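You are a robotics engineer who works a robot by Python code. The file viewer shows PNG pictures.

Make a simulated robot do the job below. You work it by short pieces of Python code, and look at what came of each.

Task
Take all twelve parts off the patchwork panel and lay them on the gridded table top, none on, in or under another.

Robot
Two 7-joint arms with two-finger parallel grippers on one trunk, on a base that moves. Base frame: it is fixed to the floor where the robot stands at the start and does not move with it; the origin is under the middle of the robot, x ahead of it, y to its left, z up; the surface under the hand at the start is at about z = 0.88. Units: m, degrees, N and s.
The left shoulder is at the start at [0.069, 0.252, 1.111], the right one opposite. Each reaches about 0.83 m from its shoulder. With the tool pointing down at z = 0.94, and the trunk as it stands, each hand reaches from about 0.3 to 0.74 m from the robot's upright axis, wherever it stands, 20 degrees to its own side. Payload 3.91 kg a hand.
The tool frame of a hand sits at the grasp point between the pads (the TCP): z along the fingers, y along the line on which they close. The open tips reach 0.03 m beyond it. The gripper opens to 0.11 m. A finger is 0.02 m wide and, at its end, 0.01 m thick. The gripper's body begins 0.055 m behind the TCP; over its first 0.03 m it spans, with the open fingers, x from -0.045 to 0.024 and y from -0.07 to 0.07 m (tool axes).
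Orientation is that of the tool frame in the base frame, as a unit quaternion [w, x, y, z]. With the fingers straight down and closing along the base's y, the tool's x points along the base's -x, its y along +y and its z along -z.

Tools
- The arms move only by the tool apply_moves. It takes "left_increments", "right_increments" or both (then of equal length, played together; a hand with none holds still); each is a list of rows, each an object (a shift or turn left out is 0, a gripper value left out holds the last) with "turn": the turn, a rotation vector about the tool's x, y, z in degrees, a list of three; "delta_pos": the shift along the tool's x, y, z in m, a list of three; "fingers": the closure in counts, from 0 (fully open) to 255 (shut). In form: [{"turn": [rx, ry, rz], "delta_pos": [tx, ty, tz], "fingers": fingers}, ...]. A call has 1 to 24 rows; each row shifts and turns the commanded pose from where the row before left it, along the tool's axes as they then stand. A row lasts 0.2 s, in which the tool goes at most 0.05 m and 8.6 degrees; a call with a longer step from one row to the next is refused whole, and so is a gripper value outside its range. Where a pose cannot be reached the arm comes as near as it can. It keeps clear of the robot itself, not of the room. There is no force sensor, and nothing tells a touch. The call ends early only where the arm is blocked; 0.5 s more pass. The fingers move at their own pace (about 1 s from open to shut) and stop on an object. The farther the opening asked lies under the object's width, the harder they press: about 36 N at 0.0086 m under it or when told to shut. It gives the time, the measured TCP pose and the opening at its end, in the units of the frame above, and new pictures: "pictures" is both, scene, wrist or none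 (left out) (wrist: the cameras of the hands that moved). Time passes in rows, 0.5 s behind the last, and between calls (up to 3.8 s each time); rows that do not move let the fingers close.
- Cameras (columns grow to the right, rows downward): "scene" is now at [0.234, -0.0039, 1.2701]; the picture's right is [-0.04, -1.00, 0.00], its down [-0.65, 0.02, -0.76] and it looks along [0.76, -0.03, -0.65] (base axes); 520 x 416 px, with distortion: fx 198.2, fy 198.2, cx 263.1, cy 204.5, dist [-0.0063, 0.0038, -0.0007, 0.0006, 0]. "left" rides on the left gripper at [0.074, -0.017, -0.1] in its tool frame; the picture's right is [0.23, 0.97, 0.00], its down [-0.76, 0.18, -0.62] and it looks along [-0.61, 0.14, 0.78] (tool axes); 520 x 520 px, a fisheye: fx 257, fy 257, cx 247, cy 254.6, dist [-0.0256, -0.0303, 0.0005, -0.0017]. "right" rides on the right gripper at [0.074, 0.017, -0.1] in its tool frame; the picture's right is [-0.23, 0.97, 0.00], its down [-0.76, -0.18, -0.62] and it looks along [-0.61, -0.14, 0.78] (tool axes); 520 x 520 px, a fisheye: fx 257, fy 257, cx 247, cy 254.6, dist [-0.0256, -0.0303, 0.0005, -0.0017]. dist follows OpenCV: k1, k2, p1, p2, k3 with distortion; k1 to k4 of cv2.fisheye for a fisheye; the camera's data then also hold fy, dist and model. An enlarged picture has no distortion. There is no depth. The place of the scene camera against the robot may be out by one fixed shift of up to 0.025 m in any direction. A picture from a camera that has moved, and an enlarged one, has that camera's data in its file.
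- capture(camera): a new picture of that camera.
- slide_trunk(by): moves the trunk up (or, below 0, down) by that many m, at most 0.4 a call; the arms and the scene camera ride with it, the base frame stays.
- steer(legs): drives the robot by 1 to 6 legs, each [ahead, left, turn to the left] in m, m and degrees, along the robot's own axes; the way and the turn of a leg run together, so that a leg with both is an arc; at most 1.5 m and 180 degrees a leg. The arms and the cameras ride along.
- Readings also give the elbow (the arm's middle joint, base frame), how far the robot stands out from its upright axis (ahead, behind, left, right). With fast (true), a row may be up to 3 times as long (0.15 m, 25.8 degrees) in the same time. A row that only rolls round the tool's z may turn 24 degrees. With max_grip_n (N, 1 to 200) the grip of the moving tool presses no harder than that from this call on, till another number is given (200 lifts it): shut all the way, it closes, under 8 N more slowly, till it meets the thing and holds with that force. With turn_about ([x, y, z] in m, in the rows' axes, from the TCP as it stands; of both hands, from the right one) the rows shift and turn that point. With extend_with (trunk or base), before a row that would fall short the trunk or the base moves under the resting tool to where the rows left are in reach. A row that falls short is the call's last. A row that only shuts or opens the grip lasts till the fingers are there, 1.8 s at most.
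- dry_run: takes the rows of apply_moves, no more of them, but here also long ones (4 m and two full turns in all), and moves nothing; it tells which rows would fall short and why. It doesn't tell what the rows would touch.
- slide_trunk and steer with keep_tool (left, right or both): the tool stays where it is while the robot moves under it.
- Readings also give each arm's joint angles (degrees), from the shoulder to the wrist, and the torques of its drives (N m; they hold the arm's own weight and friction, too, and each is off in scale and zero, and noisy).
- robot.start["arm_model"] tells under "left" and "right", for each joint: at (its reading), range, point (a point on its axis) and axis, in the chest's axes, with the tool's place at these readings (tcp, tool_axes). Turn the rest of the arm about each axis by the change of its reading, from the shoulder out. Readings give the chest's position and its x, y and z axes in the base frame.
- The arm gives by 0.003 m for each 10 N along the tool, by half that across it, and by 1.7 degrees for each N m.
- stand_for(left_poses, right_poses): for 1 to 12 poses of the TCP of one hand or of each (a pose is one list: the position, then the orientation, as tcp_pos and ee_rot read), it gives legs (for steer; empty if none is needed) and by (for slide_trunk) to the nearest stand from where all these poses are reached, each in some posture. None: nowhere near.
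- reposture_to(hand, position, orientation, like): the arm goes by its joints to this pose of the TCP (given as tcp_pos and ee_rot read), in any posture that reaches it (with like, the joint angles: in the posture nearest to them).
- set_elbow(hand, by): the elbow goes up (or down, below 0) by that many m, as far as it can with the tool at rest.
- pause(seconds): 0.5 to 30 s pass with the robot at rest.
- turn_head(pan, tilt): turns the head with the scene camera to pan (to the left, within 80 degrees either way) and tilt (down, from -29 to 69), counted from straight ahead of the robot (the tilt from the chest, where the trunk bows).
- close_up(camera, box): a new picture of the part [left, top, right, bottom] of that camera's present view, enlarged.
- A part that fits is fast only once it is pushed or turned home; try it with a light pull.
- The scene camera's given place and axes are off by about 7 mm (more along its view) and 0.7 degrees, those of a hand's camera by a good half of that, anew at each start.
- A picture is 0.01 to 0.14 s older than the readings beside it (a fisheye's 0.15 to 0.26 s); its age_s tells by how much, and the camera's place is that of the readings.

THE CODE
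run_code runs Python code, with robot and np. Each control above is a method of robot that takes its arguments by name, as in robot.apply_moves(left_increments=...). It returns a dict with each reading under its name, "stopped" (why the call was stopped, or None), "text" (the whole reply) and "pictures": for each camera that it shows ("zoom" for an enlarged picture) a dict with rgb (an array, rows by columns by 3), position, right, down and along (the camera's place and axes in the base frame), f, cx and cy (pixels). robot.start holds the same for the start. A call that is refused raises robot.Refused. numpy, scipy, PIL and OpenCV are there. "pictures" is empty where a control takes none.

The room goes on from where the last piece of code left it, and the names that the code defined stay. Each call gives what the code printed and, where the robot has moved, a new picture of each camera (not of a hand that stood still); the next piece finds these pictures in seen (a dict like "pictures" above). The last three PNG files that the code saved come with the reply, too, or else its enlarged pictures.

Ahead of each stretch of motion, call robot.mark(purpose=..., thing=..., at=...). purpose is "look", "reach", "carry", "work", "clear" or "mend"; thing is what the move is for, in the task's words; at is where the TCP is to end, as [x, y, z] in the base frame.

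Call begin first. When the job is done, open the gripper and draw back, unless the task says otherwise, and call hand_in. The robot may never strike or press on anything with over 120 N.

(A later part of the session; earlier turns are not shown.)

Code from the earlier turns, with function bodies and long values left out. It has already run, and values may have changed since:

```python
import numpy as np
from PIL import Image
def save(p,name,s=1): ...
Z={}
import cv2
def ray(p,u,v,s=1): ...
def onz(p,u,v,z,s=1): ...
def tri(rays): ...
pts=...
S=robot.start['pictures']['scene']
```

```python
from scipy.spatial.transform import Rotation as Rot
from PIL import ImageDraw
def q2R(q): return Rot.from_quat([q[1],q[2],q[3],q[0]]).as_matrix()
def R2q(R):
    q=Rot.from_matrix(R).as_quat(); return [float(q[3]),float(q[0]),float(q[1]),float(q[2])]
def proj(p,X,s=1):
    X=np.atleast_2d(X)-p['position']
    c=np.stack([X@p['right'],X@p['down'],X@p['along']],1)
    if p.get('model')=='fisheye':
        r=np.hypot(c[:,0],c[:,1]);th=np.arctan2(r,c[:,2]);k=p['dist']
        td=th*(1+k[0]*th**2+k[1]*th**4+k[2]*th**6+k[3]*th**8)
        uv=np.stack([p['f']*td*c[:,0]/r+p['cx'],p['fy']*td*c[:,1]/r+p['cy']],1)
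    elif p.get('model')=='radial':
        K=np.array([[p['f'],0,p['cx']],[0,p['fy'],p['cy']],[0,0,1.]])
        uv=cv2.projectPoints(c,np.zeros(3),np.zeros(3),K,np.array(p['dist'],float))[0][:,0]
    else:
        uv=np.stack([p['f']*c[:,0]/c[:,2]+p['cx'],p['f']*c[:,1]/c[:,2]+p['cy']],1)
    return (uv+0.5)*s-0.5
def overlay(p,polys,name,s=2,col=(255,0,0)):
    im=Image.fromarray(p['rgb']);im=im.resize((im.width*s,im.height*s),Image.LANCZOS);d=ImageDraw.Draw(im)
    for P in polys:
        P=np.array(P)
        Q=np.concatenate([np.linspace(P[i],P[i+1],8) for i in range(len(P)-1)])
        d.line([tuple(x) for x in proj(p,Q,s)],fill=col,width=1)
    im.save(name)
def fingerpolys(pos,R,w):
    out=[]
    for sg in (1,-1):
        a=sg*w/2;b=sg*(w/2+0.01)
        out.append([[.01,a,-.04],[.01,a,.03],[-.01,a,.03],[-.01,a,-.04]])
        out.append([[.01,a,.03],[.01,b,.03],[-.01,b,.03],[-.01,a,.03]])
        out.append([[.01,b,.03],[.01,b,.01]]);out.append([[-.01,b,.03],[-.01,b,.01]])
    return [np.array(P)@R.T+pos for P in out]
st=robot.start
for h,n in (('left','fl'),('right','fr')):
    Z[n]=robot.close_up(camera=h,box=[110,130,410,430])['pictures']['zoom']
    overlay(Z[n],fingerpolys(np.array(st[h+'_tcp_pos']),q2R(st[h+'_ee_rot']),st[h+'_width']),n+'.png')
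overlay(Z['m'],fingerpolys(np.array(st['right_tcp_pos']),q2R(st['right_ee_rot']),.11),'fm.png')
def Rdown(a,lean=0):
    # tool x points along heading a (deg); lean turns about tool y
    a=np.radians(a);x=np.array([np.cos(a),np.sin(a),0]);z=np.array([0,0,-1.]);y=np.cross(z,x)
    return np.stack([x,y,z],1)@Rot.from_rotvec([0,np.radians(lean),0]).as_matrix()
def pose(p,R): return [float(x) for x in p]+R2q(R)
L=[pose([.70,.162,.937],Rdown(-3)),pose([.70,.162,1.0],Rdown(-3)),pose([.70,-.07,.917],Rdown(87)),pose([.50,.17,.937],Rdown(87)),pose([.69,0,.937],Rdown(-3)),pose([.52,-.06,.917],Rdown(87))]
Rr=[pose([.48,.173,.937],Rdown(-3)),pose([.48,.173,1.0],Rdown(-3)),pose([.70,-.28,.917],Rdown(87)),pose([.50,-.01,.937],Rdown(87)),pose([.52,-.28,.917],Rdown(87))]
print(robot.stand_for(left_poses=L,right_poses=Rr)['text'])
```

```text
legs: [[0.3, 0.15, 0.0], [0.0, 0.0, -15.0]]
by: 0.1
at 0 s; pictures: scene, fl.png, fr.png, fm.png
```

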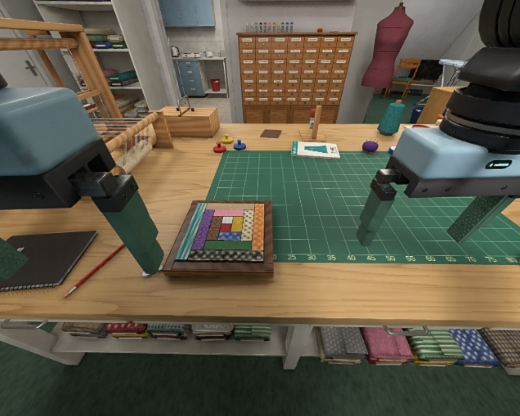

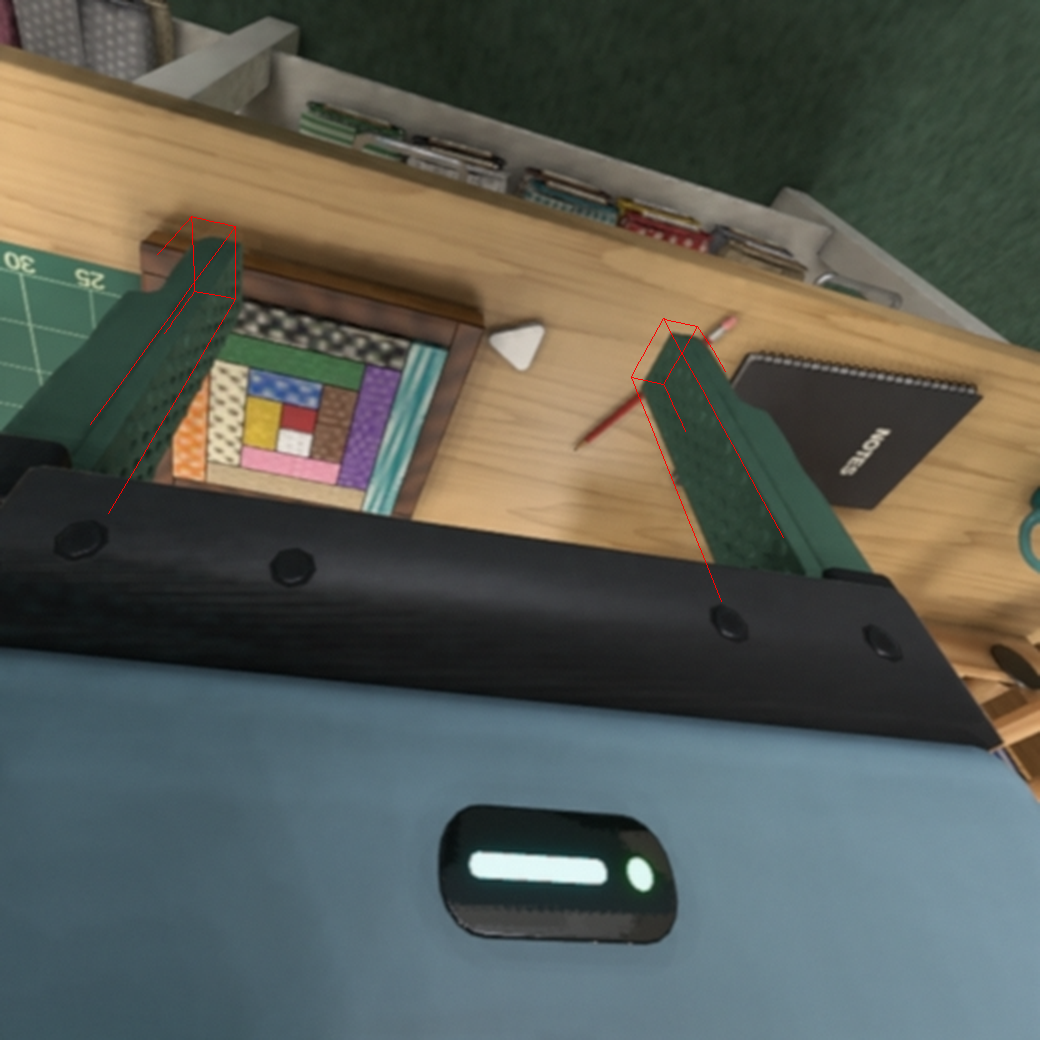

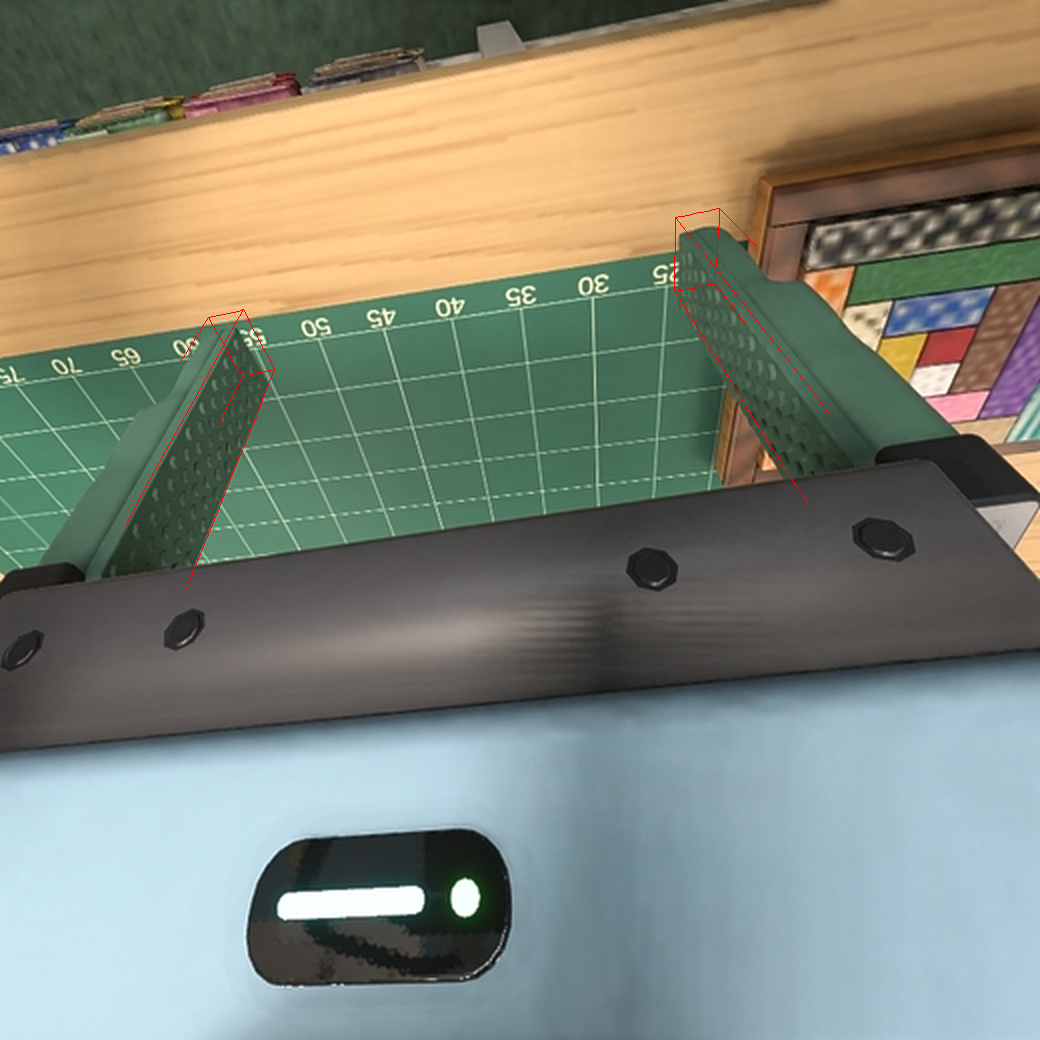

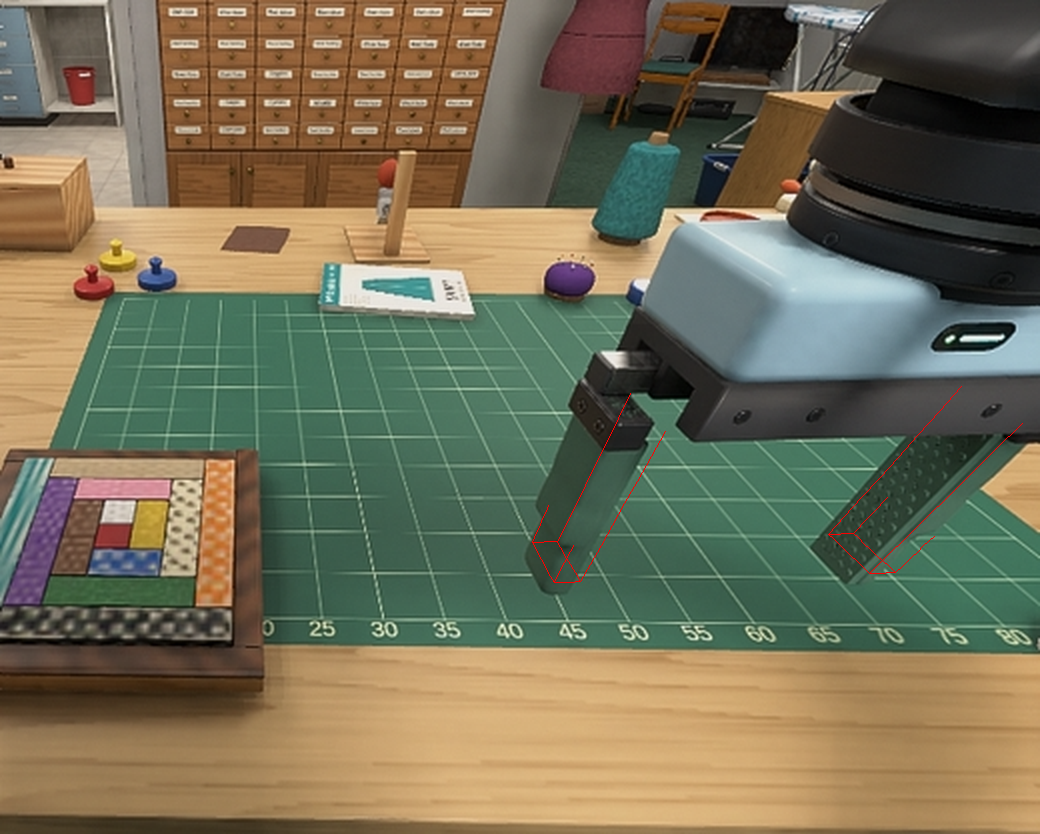

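```python
from scipy.optimize import least_squares
AM=st['arm_model']
def rod(a,t):
    K=np.array([[0,-a[2],a[1]],[a[2],0,-a[0]],[-a[1],a[0],0]]);return np.eye(3)+np.sin(t)*K+(1-np.cos(t))*K@K
def fk(h,q,cp,cR):
    m=AM[h];R=cR.copy();t=np.array(cp,float);P=[]
    for i in range(7):
        a=np.array(m['axis'][i]);a/=np.linalg.norm(a);p=np.array(m['point'][i])
        P.append(R@p+t)
        Ri=rod(a,np.radians(q[i]-m['at'][i]))
        t=t+R@(p-Ri@p);R=R@Ri
    return R@np.array(m['tcp'])+t,R@np.array(m['tool_axes']).T,np.array(P)
cp0=np.array(st['chest position']);cR0=np.array(st['chest axes']).T
print(fk('left',st['left_joint angles'],cp0,cR0))
def ik(h,p,R,q0,cp,cR,w=0.0004):
    rg=np.array(AM[h]['range']);q0=np.clip(q0,rg[:,0]+1,rg[:,1]-1);mid=rg.mean(1);hw=(rg[:,1]-rg[:,0])/2
    def f(q):
        pp,RR,P=fk(h,q,cp,cR)
        return np.r_[(pp-p)*10,Rot.from_matrix(RR.T@R).as_rotvec()*2,w*(q-q0)/10,0.01*((q-mid)/hw)**5]
    s=least_squares(f,q0,bounds=(rg[:,0],rg[:,1]),max_nfev=60)
    pp,RR,P=fk(h,s.x,cp,cR)
    return s.x,np.linalg.norm(pp-p),np.degrees(np.linalg.norm(Rot.from_matrix(RR.T@R).as_rotvec())),P
def chest(x,y,hd,dz=0):
    Rz=Rot.from_euler('z',hd,degrees=True).as_matrix()
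    return Rz@(cp0-[0.0027,0.0009,0])+[x,y,dz],Rz@cR0
for stand in [(0.12,0.05,0),(0.16,0.05,0),(0.14,0.12,-15)]:
    cp,cR=chest(*stand);print(stand)
    for h,PP in (('left',L),('right',Rr)):
        q=np.array(st[h+'_joint angles'])
        if h=='left': q[6]-=150
        else: q[6]+=150
        for P_ in PP:
            qq,e,ea,P=ik(h,np.array(P_[:3]),q2R(P_[3:]),q,cp,cR)
            print(h,np.round(P_[:3],2),np.round(qq),round(e,4),round(ea,1),np.round(P[3],2))
```

```text
(array([0.3331, 0.1494, 1.1611]), array([[-1.    , -0.0008, -0.0008],
       [-0.0009,  1.    , -0.0015],
       [ 0.0008, -0.0015, -1.    ]]), array([[0.0686, 0.1815, 1.1108],
       [0.0686, 0.2515, 1.1108],
       [0.1353, 0.3152, 1.1492],
       [0.3032, 0.4413, 1.2544],
       [0.3289, 0.3516, 1.2975],
       [0.3333, 0.1497, 1.3512],
       [0.3333, 0.1496, 1.2962]]))
(0.12, 0.05, 0)
left [0.7  0.16 0.94] [ 126.   22.  -99.   79.   98.  -85. -127.] 0.0 0.0 [0.5  0.4  1.15]
left [0.7  0.16 1.  ] [ 133.   22.  -99.   77.  104.  -90. -129.] 0.0 0.0 [0.5  0.4  1.19]
left [ 0.7  -0.07  0.92] [120. -21. -93.  30.  93. -89. -42.] 0.0 0.0 [0.49 0.15 1.11]
left [0.5  0.17 0.94] [130.  37. -98. 127.  96. -84.  -4.] 0.0 0.0 [0.47 0.48 1.16]
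left [0.69 0.   0.94] [ 125.   -3.  -97.   59.   99.  -86. -122.] 0.0 0.0 [0.52 0.25 1.14]
left [ 0.52 -0.06  0.92] [126.  -4. -97.  91.  97. -82.   1.] 0.0 0.0 [0.51 0.25 1.15]
right [0.48 0.17 0.94] [128.  -7. -95.  95. -82.  84. 104.] 0.0 0.0 [ 0.51 -0.13  1.16]
right [0.48 0.17 1.  ] [136.  -7. -92.  93. -74.  86. 102.] 0.0 0.0 [ 0.5  -0.13  1.2 ]
right [ 0.7  -0.28  0.92] [123.  48. -97.  83. -87.  87. -52.] 0.0 0.0 [ 0.43 -0.43  1.12]
right [ 0.5  -0.01  0.94] [128.  25. -96. 121. -84.  84.   8.] 0.0 0.0 [ 0.5  -0.32  1.16]
right [ 0.52 -0.28  0.92] [121.  72. -93. 126. -90.  89. -33.] 0.0 0.0 [ 0.32 -0.51  1.11]
(0.16, 0.05, 0)
left [0.7  0.16 0.94] [ 127.   26.  -99.   90.   97.  -85. -120.] 0.0 0.0 [0.53 0.42 1.15]
left [0.7  0.16 1.  ] [ 134.   26.  -98.   89.  104.  -89. -121.] 0.0 0.0 [0.53 0.42 1.19]
left [ 0.7  -0.07  0.92] [122. -13. -96.  52.  96. -87. -28.] 0.0 0.0 [0.54 0.2  1.12]
left [0.5  0.17 0.94] [130.  37. -98. 134.  96. -83.   4.] 0.0 0.0 [0.51 0.48 1.16]
left [0.69 0.   0.94] [ 126.    1.  -98.   72.   99.  -85. -113.] 0.0 0.0 [0.56 0.28 1.15]
left [ 0.52 -0.06  0.92] [126.  -5. -97.  98.  96. -82.   9.] 0.0 0.0 [0.55 0.24 1.15]
right [0.48 0.17 0.94] [128.  -8. -94. 101. -82.  83. 111.] 0.0 0.0 [ 0.55 -0.13  1.16]
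right [0.48 0.17 1.  ] [137.  -8. -90.  99. -73.  85. 109.] 0.0 0.0 [ 0.54 -0.13  1.21]
right [ 0.7  -0.28  0.92] [123.  54. -96.  94. -88.  87. -47.] 0.0 0.0 [ 0.45 -0.45  1.12]
right [ 0.5  -0.01  0.94] [128.  25. -96. 128. -84.  84.  16.] 0.0 0.0 [ 0.54 -0.31  1.16]
right [ 0.52 -0.28  0.92] [118.  77. -90. 134. -91.  90. -30.] 0.0 0.0 [ 0.33 -0.52  1.11]
(0.14, 0.12, -15)
left [0.7  0.16 0.94] [ 128.   38.  -99.   97.   96.  -85. -110.] 0.0 0.0 [0.58 0.45 1.15]
left [0.7  0.16 1.  ] [ 135.   37.  -99.   95.  103.  -90. -111.] 0.0 0.0 [0.58 0.45 1.18]
left [ 0.7  -0.07  0.92] [123.  -4. -98.  54.  98. -86. -22.] 0.0 0.0 [0.57 0.21 1.13]
left [0.5  0.17 0.94] [130.  41. -98. 137.  95. -84.  17.] 0.0 0.0 [0.58 0.47 1.16]
left [0.69 0.   0.94] [ 127.   11.  -99.   75.   99.  -85. -105.] 0.0 0.0 [0.6  0.29 1.15]
left [ 0.52 -0.06  0.92] [126.   2. -98.  95.  97. -81.  15.] 0.0 0.0 [0.58 0.24 1.15]
right [0.48 0.17 0.94] [128. -11. -94.  98. -82.  84.  96.] 0.0 0.0 [ 0.47 -0.13  1.16]
right [0.48 0.17 1.  ] [136. -10. -90.  96. -73.  85.  94.] 0.0 0.0 [ 0.46 -0.13  1.21]
right [ 0.7  -0.28  0.92] [122.  29. -97.  62. -85.  86. -68.] 0.0 0.0 [ 0.4  -0.35  1.12]
right [ 0.5  -0.01  0.94] [128.  20. -96. 117. -84.  84.  -6.] 0.0 0.0 [ 0.42 -0.31  1.16]
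right [ 0.52 -0.28  0.92] [123.  58. -96. 112. -89.  87. -48.] 0.0 0.0 [ 0.26 -0.45  1.12]
at 0 s; pictures: none, as the robot has not moved
```

```python
PL=st['pictures']['left'];PR=st['pictures']['right']
for n,(c,b) in dict(k1=('left',[150,10,300,130]),k2=('right',[215,5,365,125])).items():
    Z[n]=robot.close_up(camera=c,box=b)['pictures']['zoom']
    save(Z[n],f'z{n}.png',2)
print(onz(PR,249,42,0),onz(PR,297,37,0),onz(PL,203,48,0),onz(PL,254,56,0))
print('edge',onz(PR,266,124,0.88),onz(PR,150,143,0.88),onz(PL,180,148,0.88),onz(PL,330,188,0.88))
```

```text
[ 0.0951 -0.1188  0.    ] [0.0985 0.101  0.    ] [ 0.0979 -0.1155  0.    ] [0.1005 0.1266 0.    ]
edge [ 0.3727 -0.1666  0.88  ] [ 0.3547 -0.325   0.88  ] [0.376  0.0542 0.88  ] [0.3863 0.3036 0.88  ]
at 0 s; pictures: zk1.png, zk2.png
```

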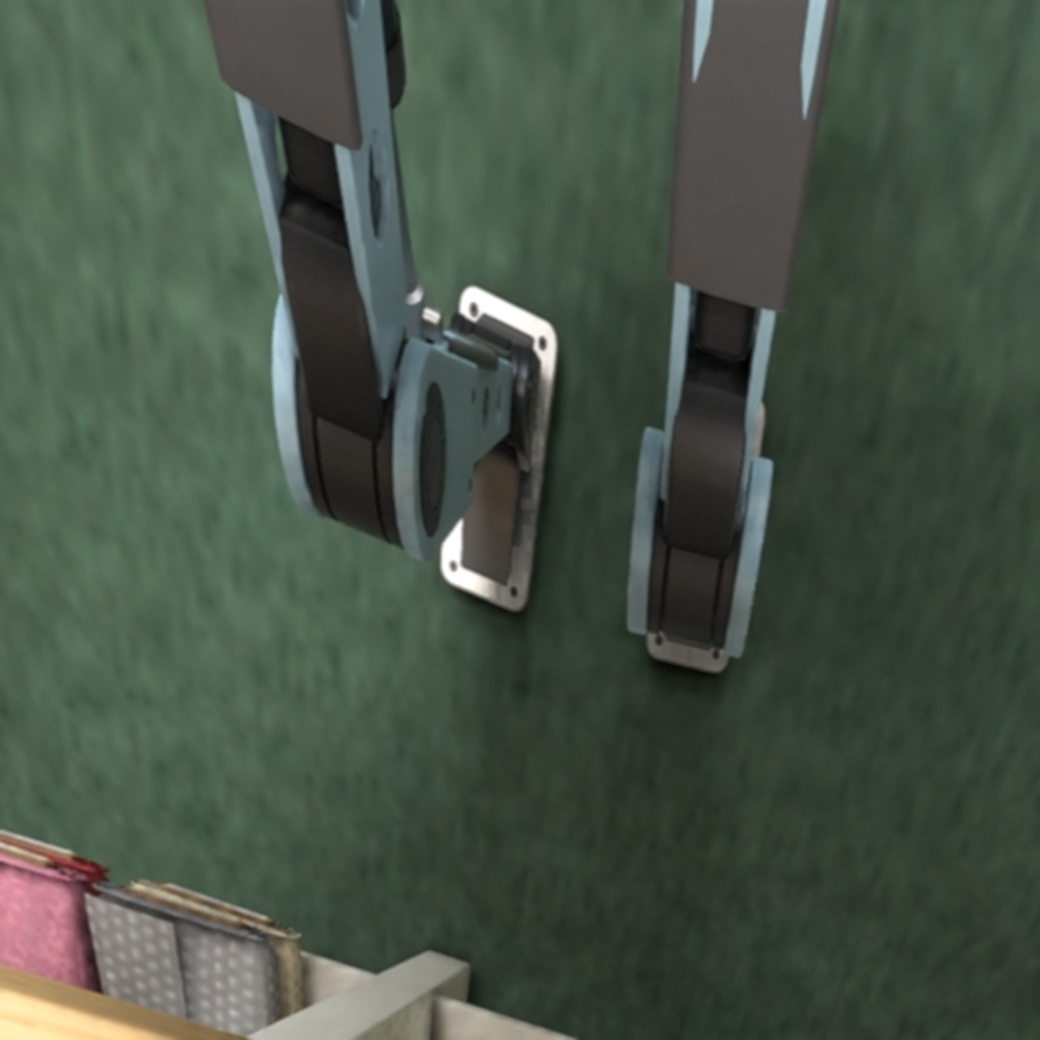

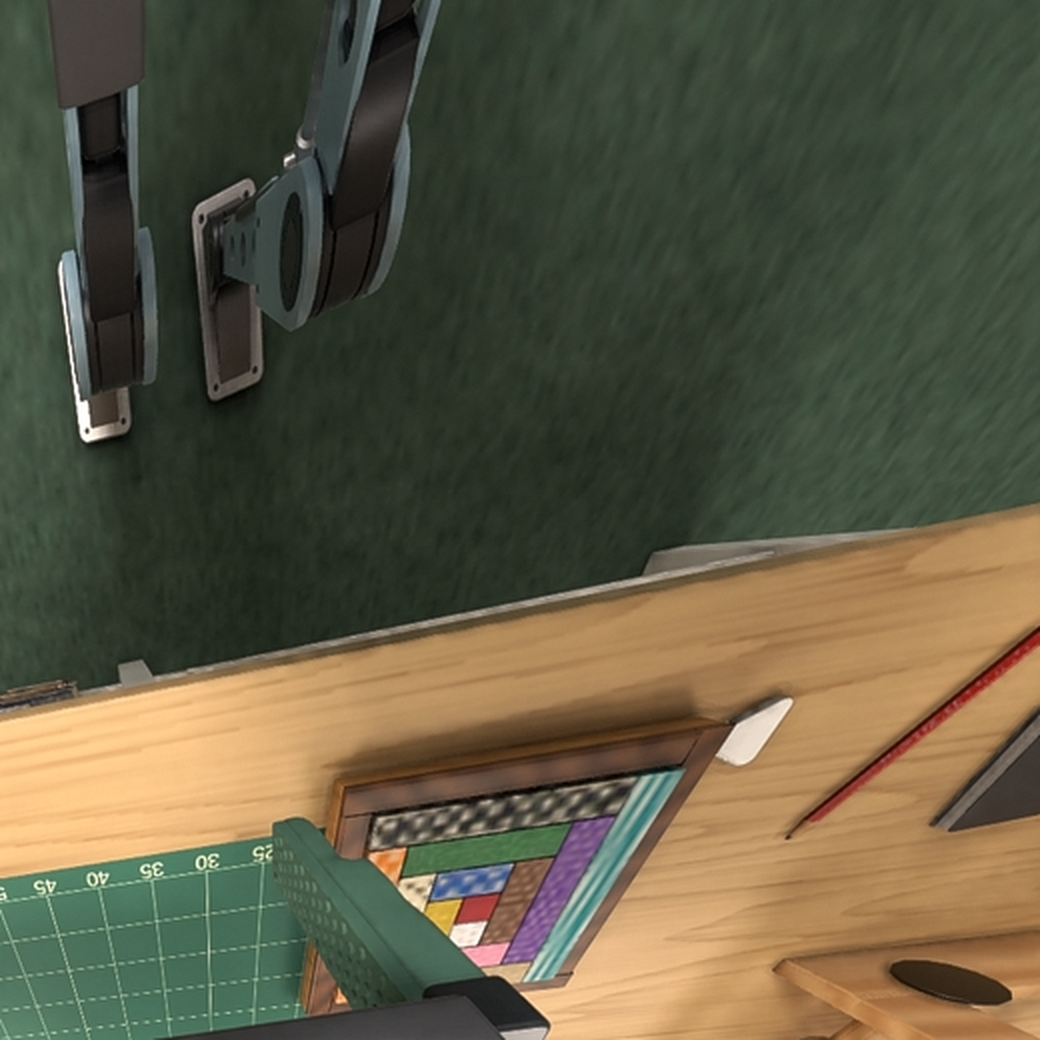

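```python
robot.mark(purpose='reach',thing='patchwork panel',at=[0.474,0.17,1.161])
r=robot.steer(legs=[[0.14,0.02,0]])
print(r['text'])
cur=r
```

```text
clock: 1.9
left_tcp_pos: [0.4699, 0.1703, 1.1611]
left_ee_rot: [-0.001, -0.002, 1.0, -0.001]
left_width: 0.1098
left_joint angles: [148.9, 39.6, -75.8, 120.2, 128.0, -104.8, 88.8]
left_joint torques: [12.15, -1.3, 5.55, -3.7, -0.02, 0.04, 0.0]
left_elbow: [0.4407, 0.4619, 1.2515]
right_tcp_pos: [0.5256, -0.1719, 1.1176]
right_ee_rot: [0.0, -0.001, 1.0, 0.0]
right_width: 0.1101
right_joint angles: [128.2, 43.2, -62.8, 118.8, -66.1, 115.2, -97.4]
right_joint torques: [14.01, 0.19, 6.13, -1.7, -0.15, -0.06, -0.08]
right_elbow: [0.4629, -0.4403, 1.1652]
trunk travel left (down, up): [-0.375, 0.139]
robot x, y, heading: [0.1428, 0.0194, -0.0]
stands out: [0.434, 0.3, 0.511, 0.535]
chest position: [0.1899, 0.02, 1.1214]
chest axes: [[0.8751, 0.0021, -0.4839], [-0.0024, 1.0, 0.0], [0.4839, 0.0011, 0.8751]]
head pan, tilt: [-2.1, 40.3]
at 2 s; pictures: scene, right, left
```

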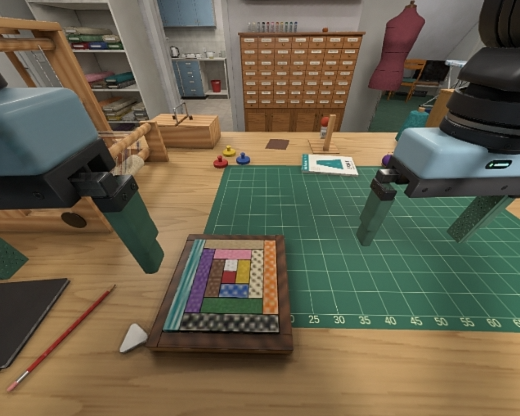

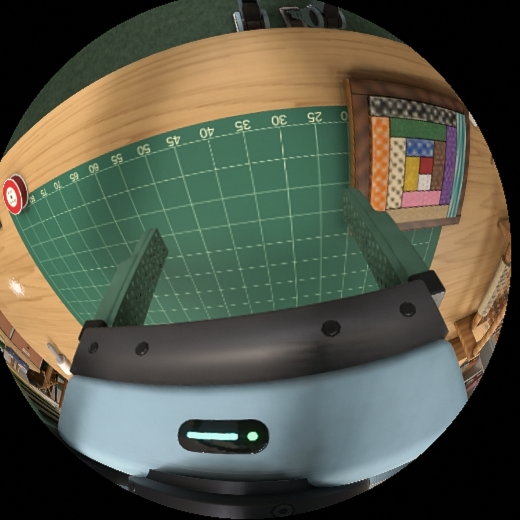

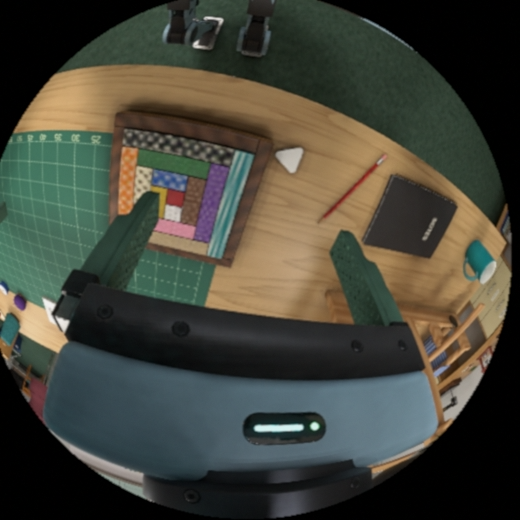

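```python
for n,(c,b) in dict(s2=('scene',[140,225,305,357]),l3=('left',[105,105,280,280]),r3=('right',[345,75,470,230])).items():
    Z[n]=robot.close_up(camera=c,box=b)['pictures']['zoom']
    save(Z[n],f'z{n}.png',2)
    print(n,{a:b for a,b in Z[n].items() if a!='rgb'})
seen1=dict(seen)
```

```text
s2 {'position': array([0.372 , 0.0161, 1.2702]), 'right': array([-0.0336, -0.9994, -0.0001]), 'down': array([-0.6457,  0.0218, -0.7633]), 'along': array([ 0.7629, -0.0256, -0.646 ]), 'f': 621.9, 'cx': 388.2, 'cy': -64.1, 'age_s': 0.086}
l3 {'position': array([0.3971, 0.1527, 1.2634]), 'right': array([-0.2312,  0.9729,  0.0008]), 'down': array([0.7607, 0.1802, 0.6235]), 'along': array([ 0.6065,  0.1448, -0.7818]), 'f': 575.4, 'cx': 433.3, 'cy': 455.3, 'age_s': 0.221}
r3 {'position': array([ 0.4536, -0.1562,  1.2171]), 'right': array([0.2238, 0.9747, 0.0009]), 'down': array([ 0.7622, -0.1757,  0.623 ]), 'along': array([ 0.6074, -0.1388, -0.7822]), 'f': 254.6, 'cx': -26.1, 'cy': 545.8, 'age_s': 0.194}
at 2 s; pictures: zs2.png, zl3.png, zr3.png
```

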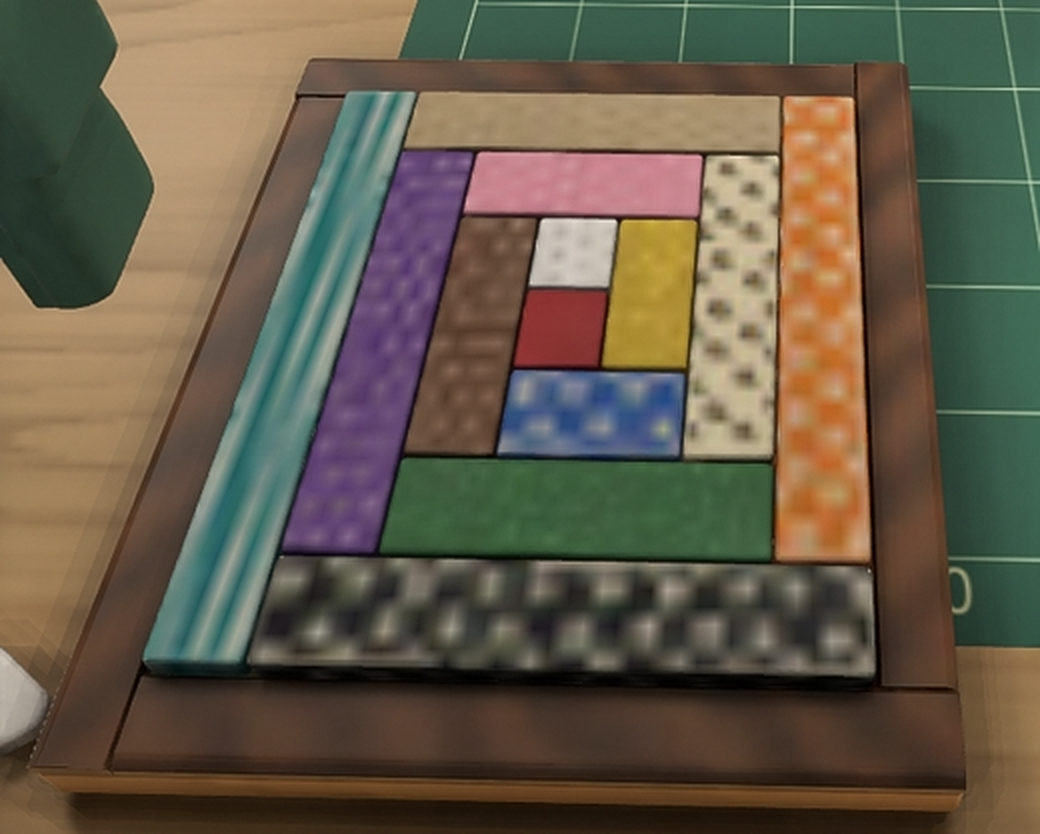

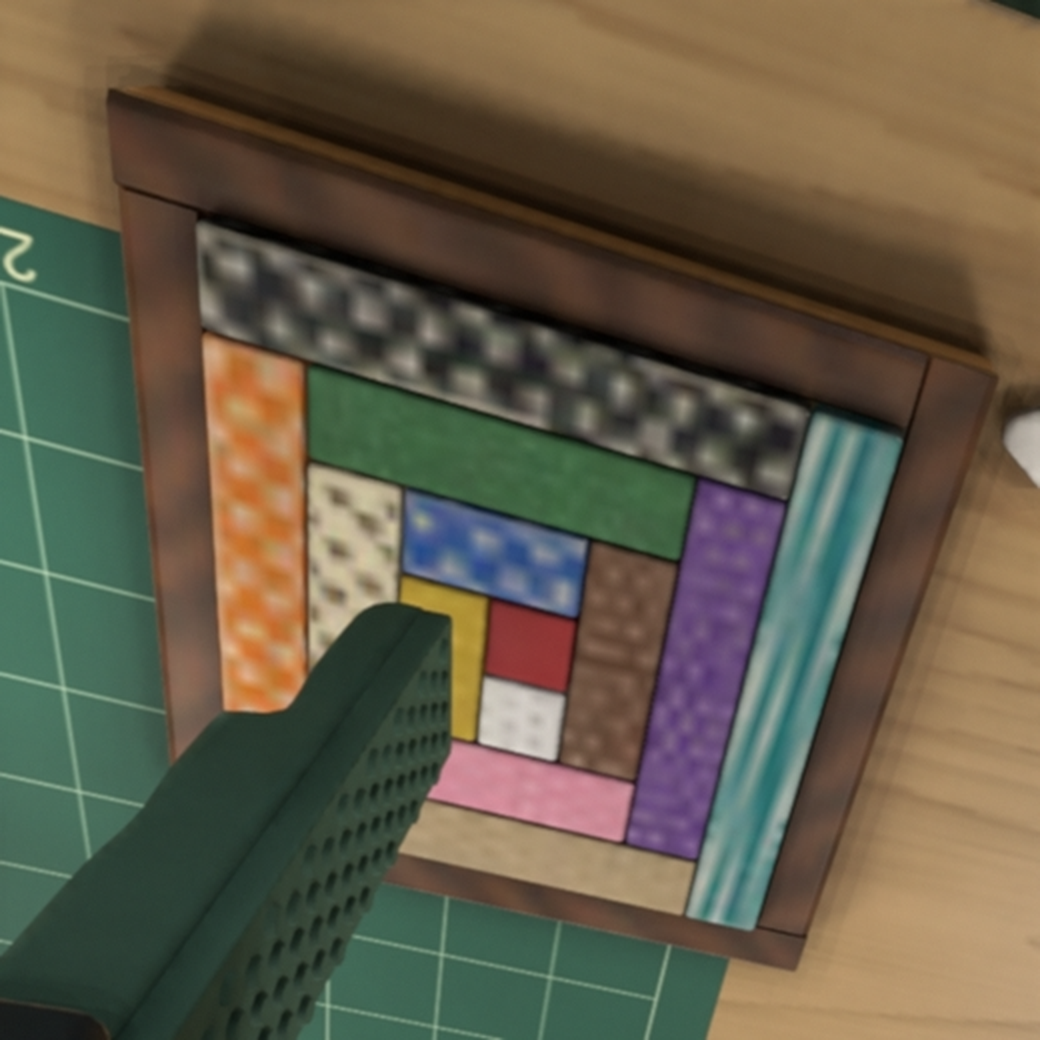

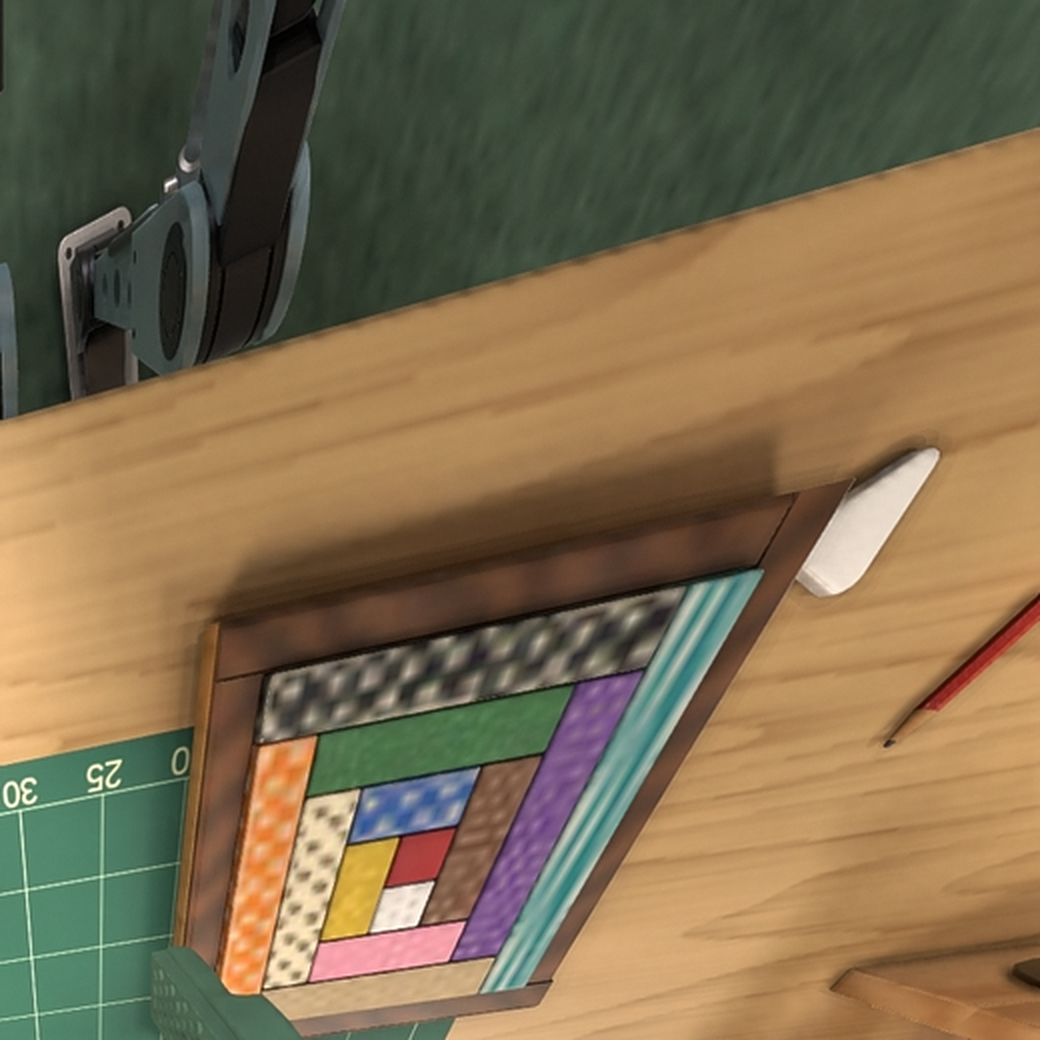

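```python
man={
's2':[(-3.5,3.5,143,662),(3.5,3.5,346,91),(3.5,2.5,417,92),(-2.5,2.5,279,555),(-2.5,1.5,378,556),(-1.5,1.5,402,456),(-1.5,.5,496,457),(-1.5,-1.5,683,460),(-1.5,-2.5,775,461),(-2.5,-2.5,774,562),(-3.5,-3.5,877,679),(3.5,-3.5,854,97),(2.5,1.5,475,151),(2.5,-1.5,705,154),(1.5,.5,540,217),(-.5,-1.5,687,371)],
'l3':[(-3.5,3.5,904,437),(3.5,3.5,754,931),(3.5,2.5,686,917),(-2.5,2.5,788,501),(-2.5,1.5,697,478),(-1.5,1.5,680,562),(-1.5,.5,590,540),(-1.5,-1.5,404,488),(-1.5,-2.5,307,463),(-2.5,-2.5,306,363),(-3.5,-3.5,196,220),(2.5,1.5,625,843),(1.5,.5,560,762),(-.5,-1.5,401,576)],
'r3':[(-3.5,3.5,764,569),(3.5,3.5,528,987),(3.5,2.5,479,993),(-2.5,2.5,644,669),(-2.5,1.5,575,685),(-1.5,1.5,542,755),(-1.5,.5,481,767),(-1.5,-1.5,360,788),(-1.5,-2.5,307,797),(-2.5,-2.5,318,735),(-3.5,-3.5,264,675),(2.5,1.5,451,961),(2.5,-1.5,309,982),(1.5,.5,423,926),(-.5,-1.5,348,845)],
'c':[(3.5,3.5,152,129),(3.5,2.5,257,130),(3.5,-3.5,915,135),(2.5,1.5,346,203),(2.5,-1.5,687,206),(-2.5,1.5,208,668),(-2.5,-2.5,769,673),(-1.5,-1.5,644,561),(-1.5,.5,376,560)],
'l1':[(-3.5,3.5,716,454),(-2.5,2.5,438,571),(-2.5,1.5,222,526),(-1.5,1.5,178,690)],
'l2':[(3.5,3.5,548,856),(3.5,2.5,366,822),(2.5,1.5,207,662),(1.5,.5,35,488)],
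'r1':[(-3.5,3.5,761,394),(3.5,3.5,490,822),(3.5,2.5,429,826),(-2.5,2.5,620,487),(-2.5,1.5,531,502),(-1.5,1.5,496,571),(-2.5,-2.5,196,551),(-1.5,-1.5,255,605),(2.5,1.5,386,791)]}
camof={'s2':'scene','c':'scene','l3':'left','l1':'left','l2':'left','r3':'right','r1':'right'}
shot={'s2':'s1','c':'s0','l3':'L1','l1':'L0','l2':'L0','r3':'R1','r1':'R0'}
OBS=[dict(p=Z[k],cam=camof[k],shot=shot[k],ij=np.array(v,float)[:,:2],uv=np.array(v,float)[:,2:],s=2) for k,v in man.items()]
CAL={c:np.zeros(6) for c in ('scene','left','right')}
def corr(p,d):
    A=np.stack([p['right'],p['down'],p['along']],1)
    U,_,Vt=np.linalg.svd(A);A=U@Vt
    B=A@Rot.from_rotvec(d[3:]).as_matrix()
    q=dict(p);q['position']=np.array(p['position'])+A@d[:3];q['right'],q['down'],q['along']=B.T
    return q
PAN=np.array([0.587,0.086,np.radians(-2.8),0.912,0.0275])
def W(i,j,dz=0,P=None):
    P=PAN if P is None else P
    c,s_=np.cos(P[2]),np.sin(P[2]);i=np.asarray(i,float);j=np.asarray(j,float)
    return np.stack([P[0]+P[4]*(c*i-s_*j),P[1]+P[4]*(s_*i+c*j),P[3]+dz+0*i],-1)
def bundle(OBS):
    global PAN
    shots=sorted({o['shot'] for o in OBS});cams=['scene','left','right']
    x0=np.r_[PAN,np.concatenate([CAL[c] for c in cams]),np.zeros(6*len(shots))]
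    def f(x):
        out=[]
        for o in OBS:
            d=x[5+6*cams.index(o['cam']):][:6]+x[23+6*shots.index(o['shot']):][:6]
            X=W(o['ij'][:,0],o['ij'][:,1],o.get('dz',0),P=x[:5]);p=corr(o['p'],d)
            e=proj(p,X,o['s'])-o['uv']
            out.append(e.ravel()/o.get('sig',1.5))
        out+= [x[5:8]/0.015,x[8:11]/np.radians(.5),x[11:14]/.003,x[14:17]/np.radians(.3),x[17:20]/.003,x[20:23]/np.radians(.3)]
        out.append((x[23:].reshape(-1,6)/np.array([.0007]*3+[np.radians(.12)]*3)).ravel())
        return np.concatenate(out)
    s=least_squares(f,x0,x_scale=0.001)
    cov=np.linalg.inv(s.jac.T@s.jac)
    PAN=s.x[:5].copy()
    for k,c in enumerate(cams): CAL[c]=s.x[5+6*k:][:6].copy()
    print('PAN',PAN,np.degrees(PAN[2]),'sd',np.sqrt(np.diag(cov))[:5],'rms',np.sqrt(np.mean(s.fun**2)))
    for c in cams: print(c,CAL[c][:3]*1000,np.degrees(CAL[c][3:]))
    return {k:s.x[23+6*i:][:6] for i,k in enumerate(shots)}
SH=bundle(OBS)
def C(n,cam=None):
    return corr(Z[n],CAL[cam or camof[n]]+SH.get(shot.get(n),0))
camof.update(a='scene',b='scene');shot.update(a='s0',b='s0')
for k,v in pts.items():
    print(k,*tri([ray(C(n),u,w,2) for n,u,w in v]))
print('rail nr inner',tri([ray(C('s2'),879,686,2),ray(C('b'),767,490,2),ray(C('l3'),196,209,2),ray(C('r3'),262,672,2)]))
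print('rail nr outer',tri([ray(C('s2'),953,689,2),ray(C('b'),878,491,2),ray(C('l3'),124,186,2),ray(C('r3'),221,680,2)]))
print('mat25',tri([ray(C('l3'),5,286,2),ray(C('r3'),103,793,2)]))
```

```text
PAN [ 0.5845  0.0812 -0.0471  0.9136  0.0277] -2.7005500776273808 sd [0.0026 0.0024 0.0031 0.0028 0.0001] rms 0.8184156383627018
scene [ -3.3565 -10.4581 -10.0671] [ 0.0878  0.0523 -0.0633]
left [-2.6269 -3.0269  0.2098] [-0.1139 -0.0398 -0.2461]
right [ 3.1753  1.6212 -0.6051] [ 0.2645 -0.5377 -0.3007]
teal_nl [0.4924 0.1825 0.9139] [0.4, 0.2, 0.2]
teal_fl [0.6875 0.1734 0.9125] [0.3, 0.2, 0.4]
teal_fr [0.6829 0.1462 0.9147] [0.2, 0.2, 0.3]
pbt [0.518  0.1533 0.9139] [0.0, 0.1, 0.1]
gpb [0.5177 0.1261 0.9133] [0.1, 0.0, 0.1]
gbp [0.5448 0.1246 0.9137] [0.3, 0.3, 0.2]
frame_nl [0.4708 0.2055 0.9073] [0.4, 0.2, 0.2]
base_nl [0.4722 0.2057 0.8841] [0.7, 0.3, 0.9]
railjoin [0.4716 0.1847 0.9092] [0.6, 0.2, 0.8]
railjoin_far [0.6883 0.1947 0.9079] [0.3, 0.1, 0.1]
rail nr inner (array([ 0.4813, -0.0122,  0.9092]), [1.0, 0.2, 0.5, 0.7])
rail nr outer (array([ 0.4802, -0.0307,  0.909 ]), [0.8, 0.3, 0.5, 0.7])
mat25 (array([ 0.5199, -0.0813,  0.8833]), [0.9, 0.9])
at 2 s; pictures: none, as the robot has not moved
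```

```python
CMD={h:[np.array(cur[h+'_tcp_pos'],float),q2R(cur[h+'_ee_rot'])] for h in ('left','right')}
FING={'left':0,'right':0}
def sm(s,a=0.25):
    # trapezoid time scaling
    s=np.clip(s,0,1);v=1/(1-a)
    return np.where(s<a,v*s*s/(2*a),np.where(s>1-a,1-v*(1-s)**2/(2*a),v*(s-a/2)))*1.0
def seg(s,a,b,k=0.25): return float(sm((s-a)/(b-a),k))
def rows_from(h,poses,start=None):
    p,R=CMD[h] if start is None else start;rows=[]
    for P in poses:
        p2,R2=P[0],P[1]
        row={'delta_pos':[float(x) for x in R.T@(np.array(p2)-p)],'turn':[float(x) for x in np.degrees(Rot.from_matrix(R.T@R2).as_rotvec())]}
        if len(P)>2 and P[2] is not None: row['fingers']=int(round(P[2]))
        rows.append(row);p,R=np.array(p2),R2
    return rows
def heading(R): return np.degrees(np.arctan2(R[1,0],R[0,0]))
def brief(r):
    print('t',r['clock'],'stopped',r['stopped'])
    for h in ('left','right'):
        p=np.array(r[h+'_tcp_pos']);R=q2R(r[h+'_ee_rot'])
        print(h,p,'err mm',np.round((p-CMD[h][0])*1000,1),'rot err',np.round(np.degrees(Rot.from_matrix(R@CMD[h][1].T).as_rotvec()),1),'w',r[h+'_width'],'q',r[h+'_joint angles'],'tau',r[h+'_joint torques'])
def go(left=None,right=None,dry=False,**kw):
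    global cur
    a={}
    if left is not None: a['left_increments']=rows_from('left',left)
    if right is not None: a['right_increments']=rows_from('right',right)
    for k,v in a.items():
        print(k,len(v),'max step',round(max(np.linalg.norm(x['delta_pos']) for x in v),4),round(max(np.linalg.norm(x['turn']) for x in v),2))
    if dry:
        r=robot.dry_run(**a);print(r['text']);return r
    r=robot.apply_moves(**a,**kw);cur=r
    if left is not None: CMD['left']=[np.array(left[-1][0]),left[-1][1]]
    if right is not None: CMD['right']=[np.array(right[-1][0]),right[-1][1]]
    brief(r)
    if r['stopped']: print(r['text'])
    return r
yaw=np.degrees(PAN[2]);ex=np.array([np.cos(PAN[2]),np.sin(PAN[2]),0]);ey=np.array([-ex[1],ex[0],0]);ez=np.array([0,0,1.])
pl=W(3.5,3)+ex*0.016;pl[2]=0.975
pr=W(-3.5,3)-ex*0.016;pr[2]=0.975
print(pl,pr)
N=24;PLs=[];PRs=[]
for k in range(1,N+1):
    s=k/N
    for h,pt,out,a in (('left',pl,PLs,0.0),('right',pr,PRs,0.15)):
        p0=CMD[h][0];h0=heading(CMD[h][1])%360
        p=p0+(pt-p0)*seg(s,a,0.85+a);p[2]=p0[2]+(pt[2]-p0[2])*seg(s,0.1,1)
        out.append((p,Rdown(h0+(yaw-h0)*seg(s,0,1,0.08)),255*min(1,s*2)))
r=go(PLs,PRs,dry=True)
```

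```text
[0.7013 0.1589 0.975 ] [0.4756 0.1695 0.975 ]
left_increments 24 max step 0.019 8.28
right_increments 24 max step 0.0242 8.28
every row is in reach
at 2 s; pictures: scene
```

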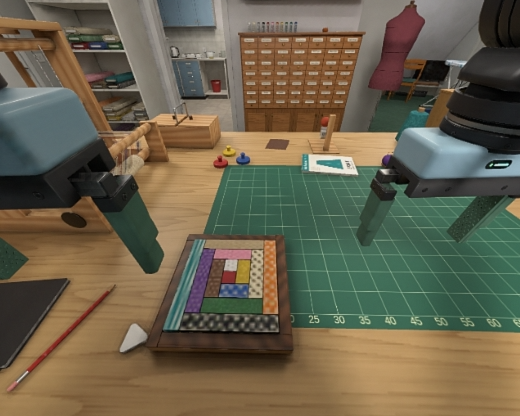

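```python
def pair(c,hd,Ln,z,gap=0.0,lean=(0,0)):
    d=np.array([np.cos(np.radians(hd)),np.sin(np.radians(hd)),0]);c=np.array([c[0],c[1],z])
    return (c+d*(Ln/2+0.01+gap),Rdown(hd,lean[0])),(c-d*(Ln/2+0.01+gap),Rdown(hd,lean[1]))
U=PAN[4]
def test(seq):
    A=[PLs[7],PLs[15],PLs[23]]+[s[0] for s in seq];B=[PRs[7],PRs[15],PRs[23]]+[s[1] for s in seq]
    go(A,B,dry=True)
test([pair(W(0,3),yaw,7*U,0.939),pair(W(0,3),yaw,7*U,0.97),pair([.6,-.05],yaw+45,7*U,0.97),pair([.525,-.18],yaw+90,7*U,0.97),pair([.525,-.18],yaw+90,7*U,0.92),pair([.685,-.16],yaw+90,5*U,0.92),pair([.785,.05],yaw+90,6*U,0.92)])
test([pair(W(0,2),yaw,5*U,0.939),pair(W(3,0),yaw+90,5*U,0.939),pair(W(-2,-.5),yaw+90,4*U,0.939),pair(W(.5,-2),yaw,4*U,0.939)])
test([pair(W(0,2),yaw,2*U,0.939)])
```

```text
left_increments 10 max step 0.2454 66.28
right_increments 10 max step 0.2939 66.24
every row is in reach
left_increments 7 max step 0.172 90.0
right_increments 7 max step 0.211 90.0
left hand would fall short: row 7 (row 7: the arm would meet the other arm; short by 0.134 m and 70.0 degrees; another posture of the arm reaches the last pose; with extend_with the robot looks for a place from which the rows are in reach)
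left_increments 4 max step 0.1515 66.28
right_increments 4 max step 0.1927 66.24
left hand would fall short: row 4 (row 4: the arm would meet the other arm; short by 0.021 m and 0.0 degrees; another posture of the arm reaches the last pose; with extend_with the robot looks for a place from which the rows are in reach)
at 2 s; pictures: scene
```

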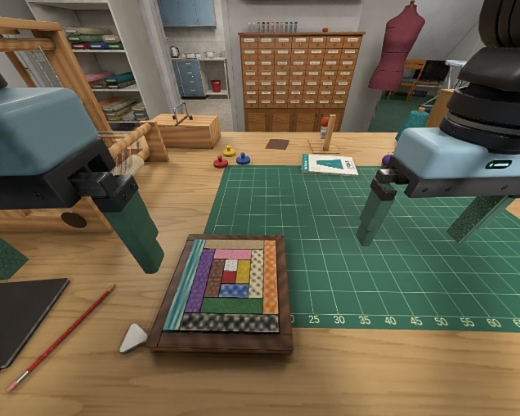

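```python
robot.mark(purpose='reach',thing='teal strip',at=[float(x) for x in pl])
r=go(PLs,PRs)
print(r['chest position'])
for n,(c,b) in dict(l4=('left',[130,90,390,350]),r4=('right',[110,90,370,350]),s4=('scene',[130,200,320,370])).items():
    Z[n]=robot.close_up(camera=c,box=b)['pictures']['zoom'];camof[n]=c;shot[n]=n
    save(Z[n],f'z{n}.png',2)
```

```text
left_increments 24 max step 0.019 8.28
right_increments 24 max step 0.0242 8.28
t 7.7 stopped None
left [0.7036 0.1601 0.975 ] err mm [2.3 1.2 0. ] rot err [ 0.   0.  -0.2] w 0.0 q [122.3, 27.8, -86.5, 85.3, 92.6, -95.4, -125.3] tau [19.33, -0.59, 7.76, -0.33, 0.03, -0.04, -0.02]
right [0.4755 0.1697 0.9751] err mm [-0.1  0.2  0.1] rot err [-0.1  0.2  0.2] w 0.0 q [132.0, -11.7, -91.9, 92.4, -77.1, 85.0, 106.0] tau [15.14, 3.93, 7.63, -1.27, -0.11, -0.05, -0.15]
[0.1899, 0.0204, 1.1228]
at 8 s; pictures: scene, right, left, zl4.png, zr4.png, zs4.png
```

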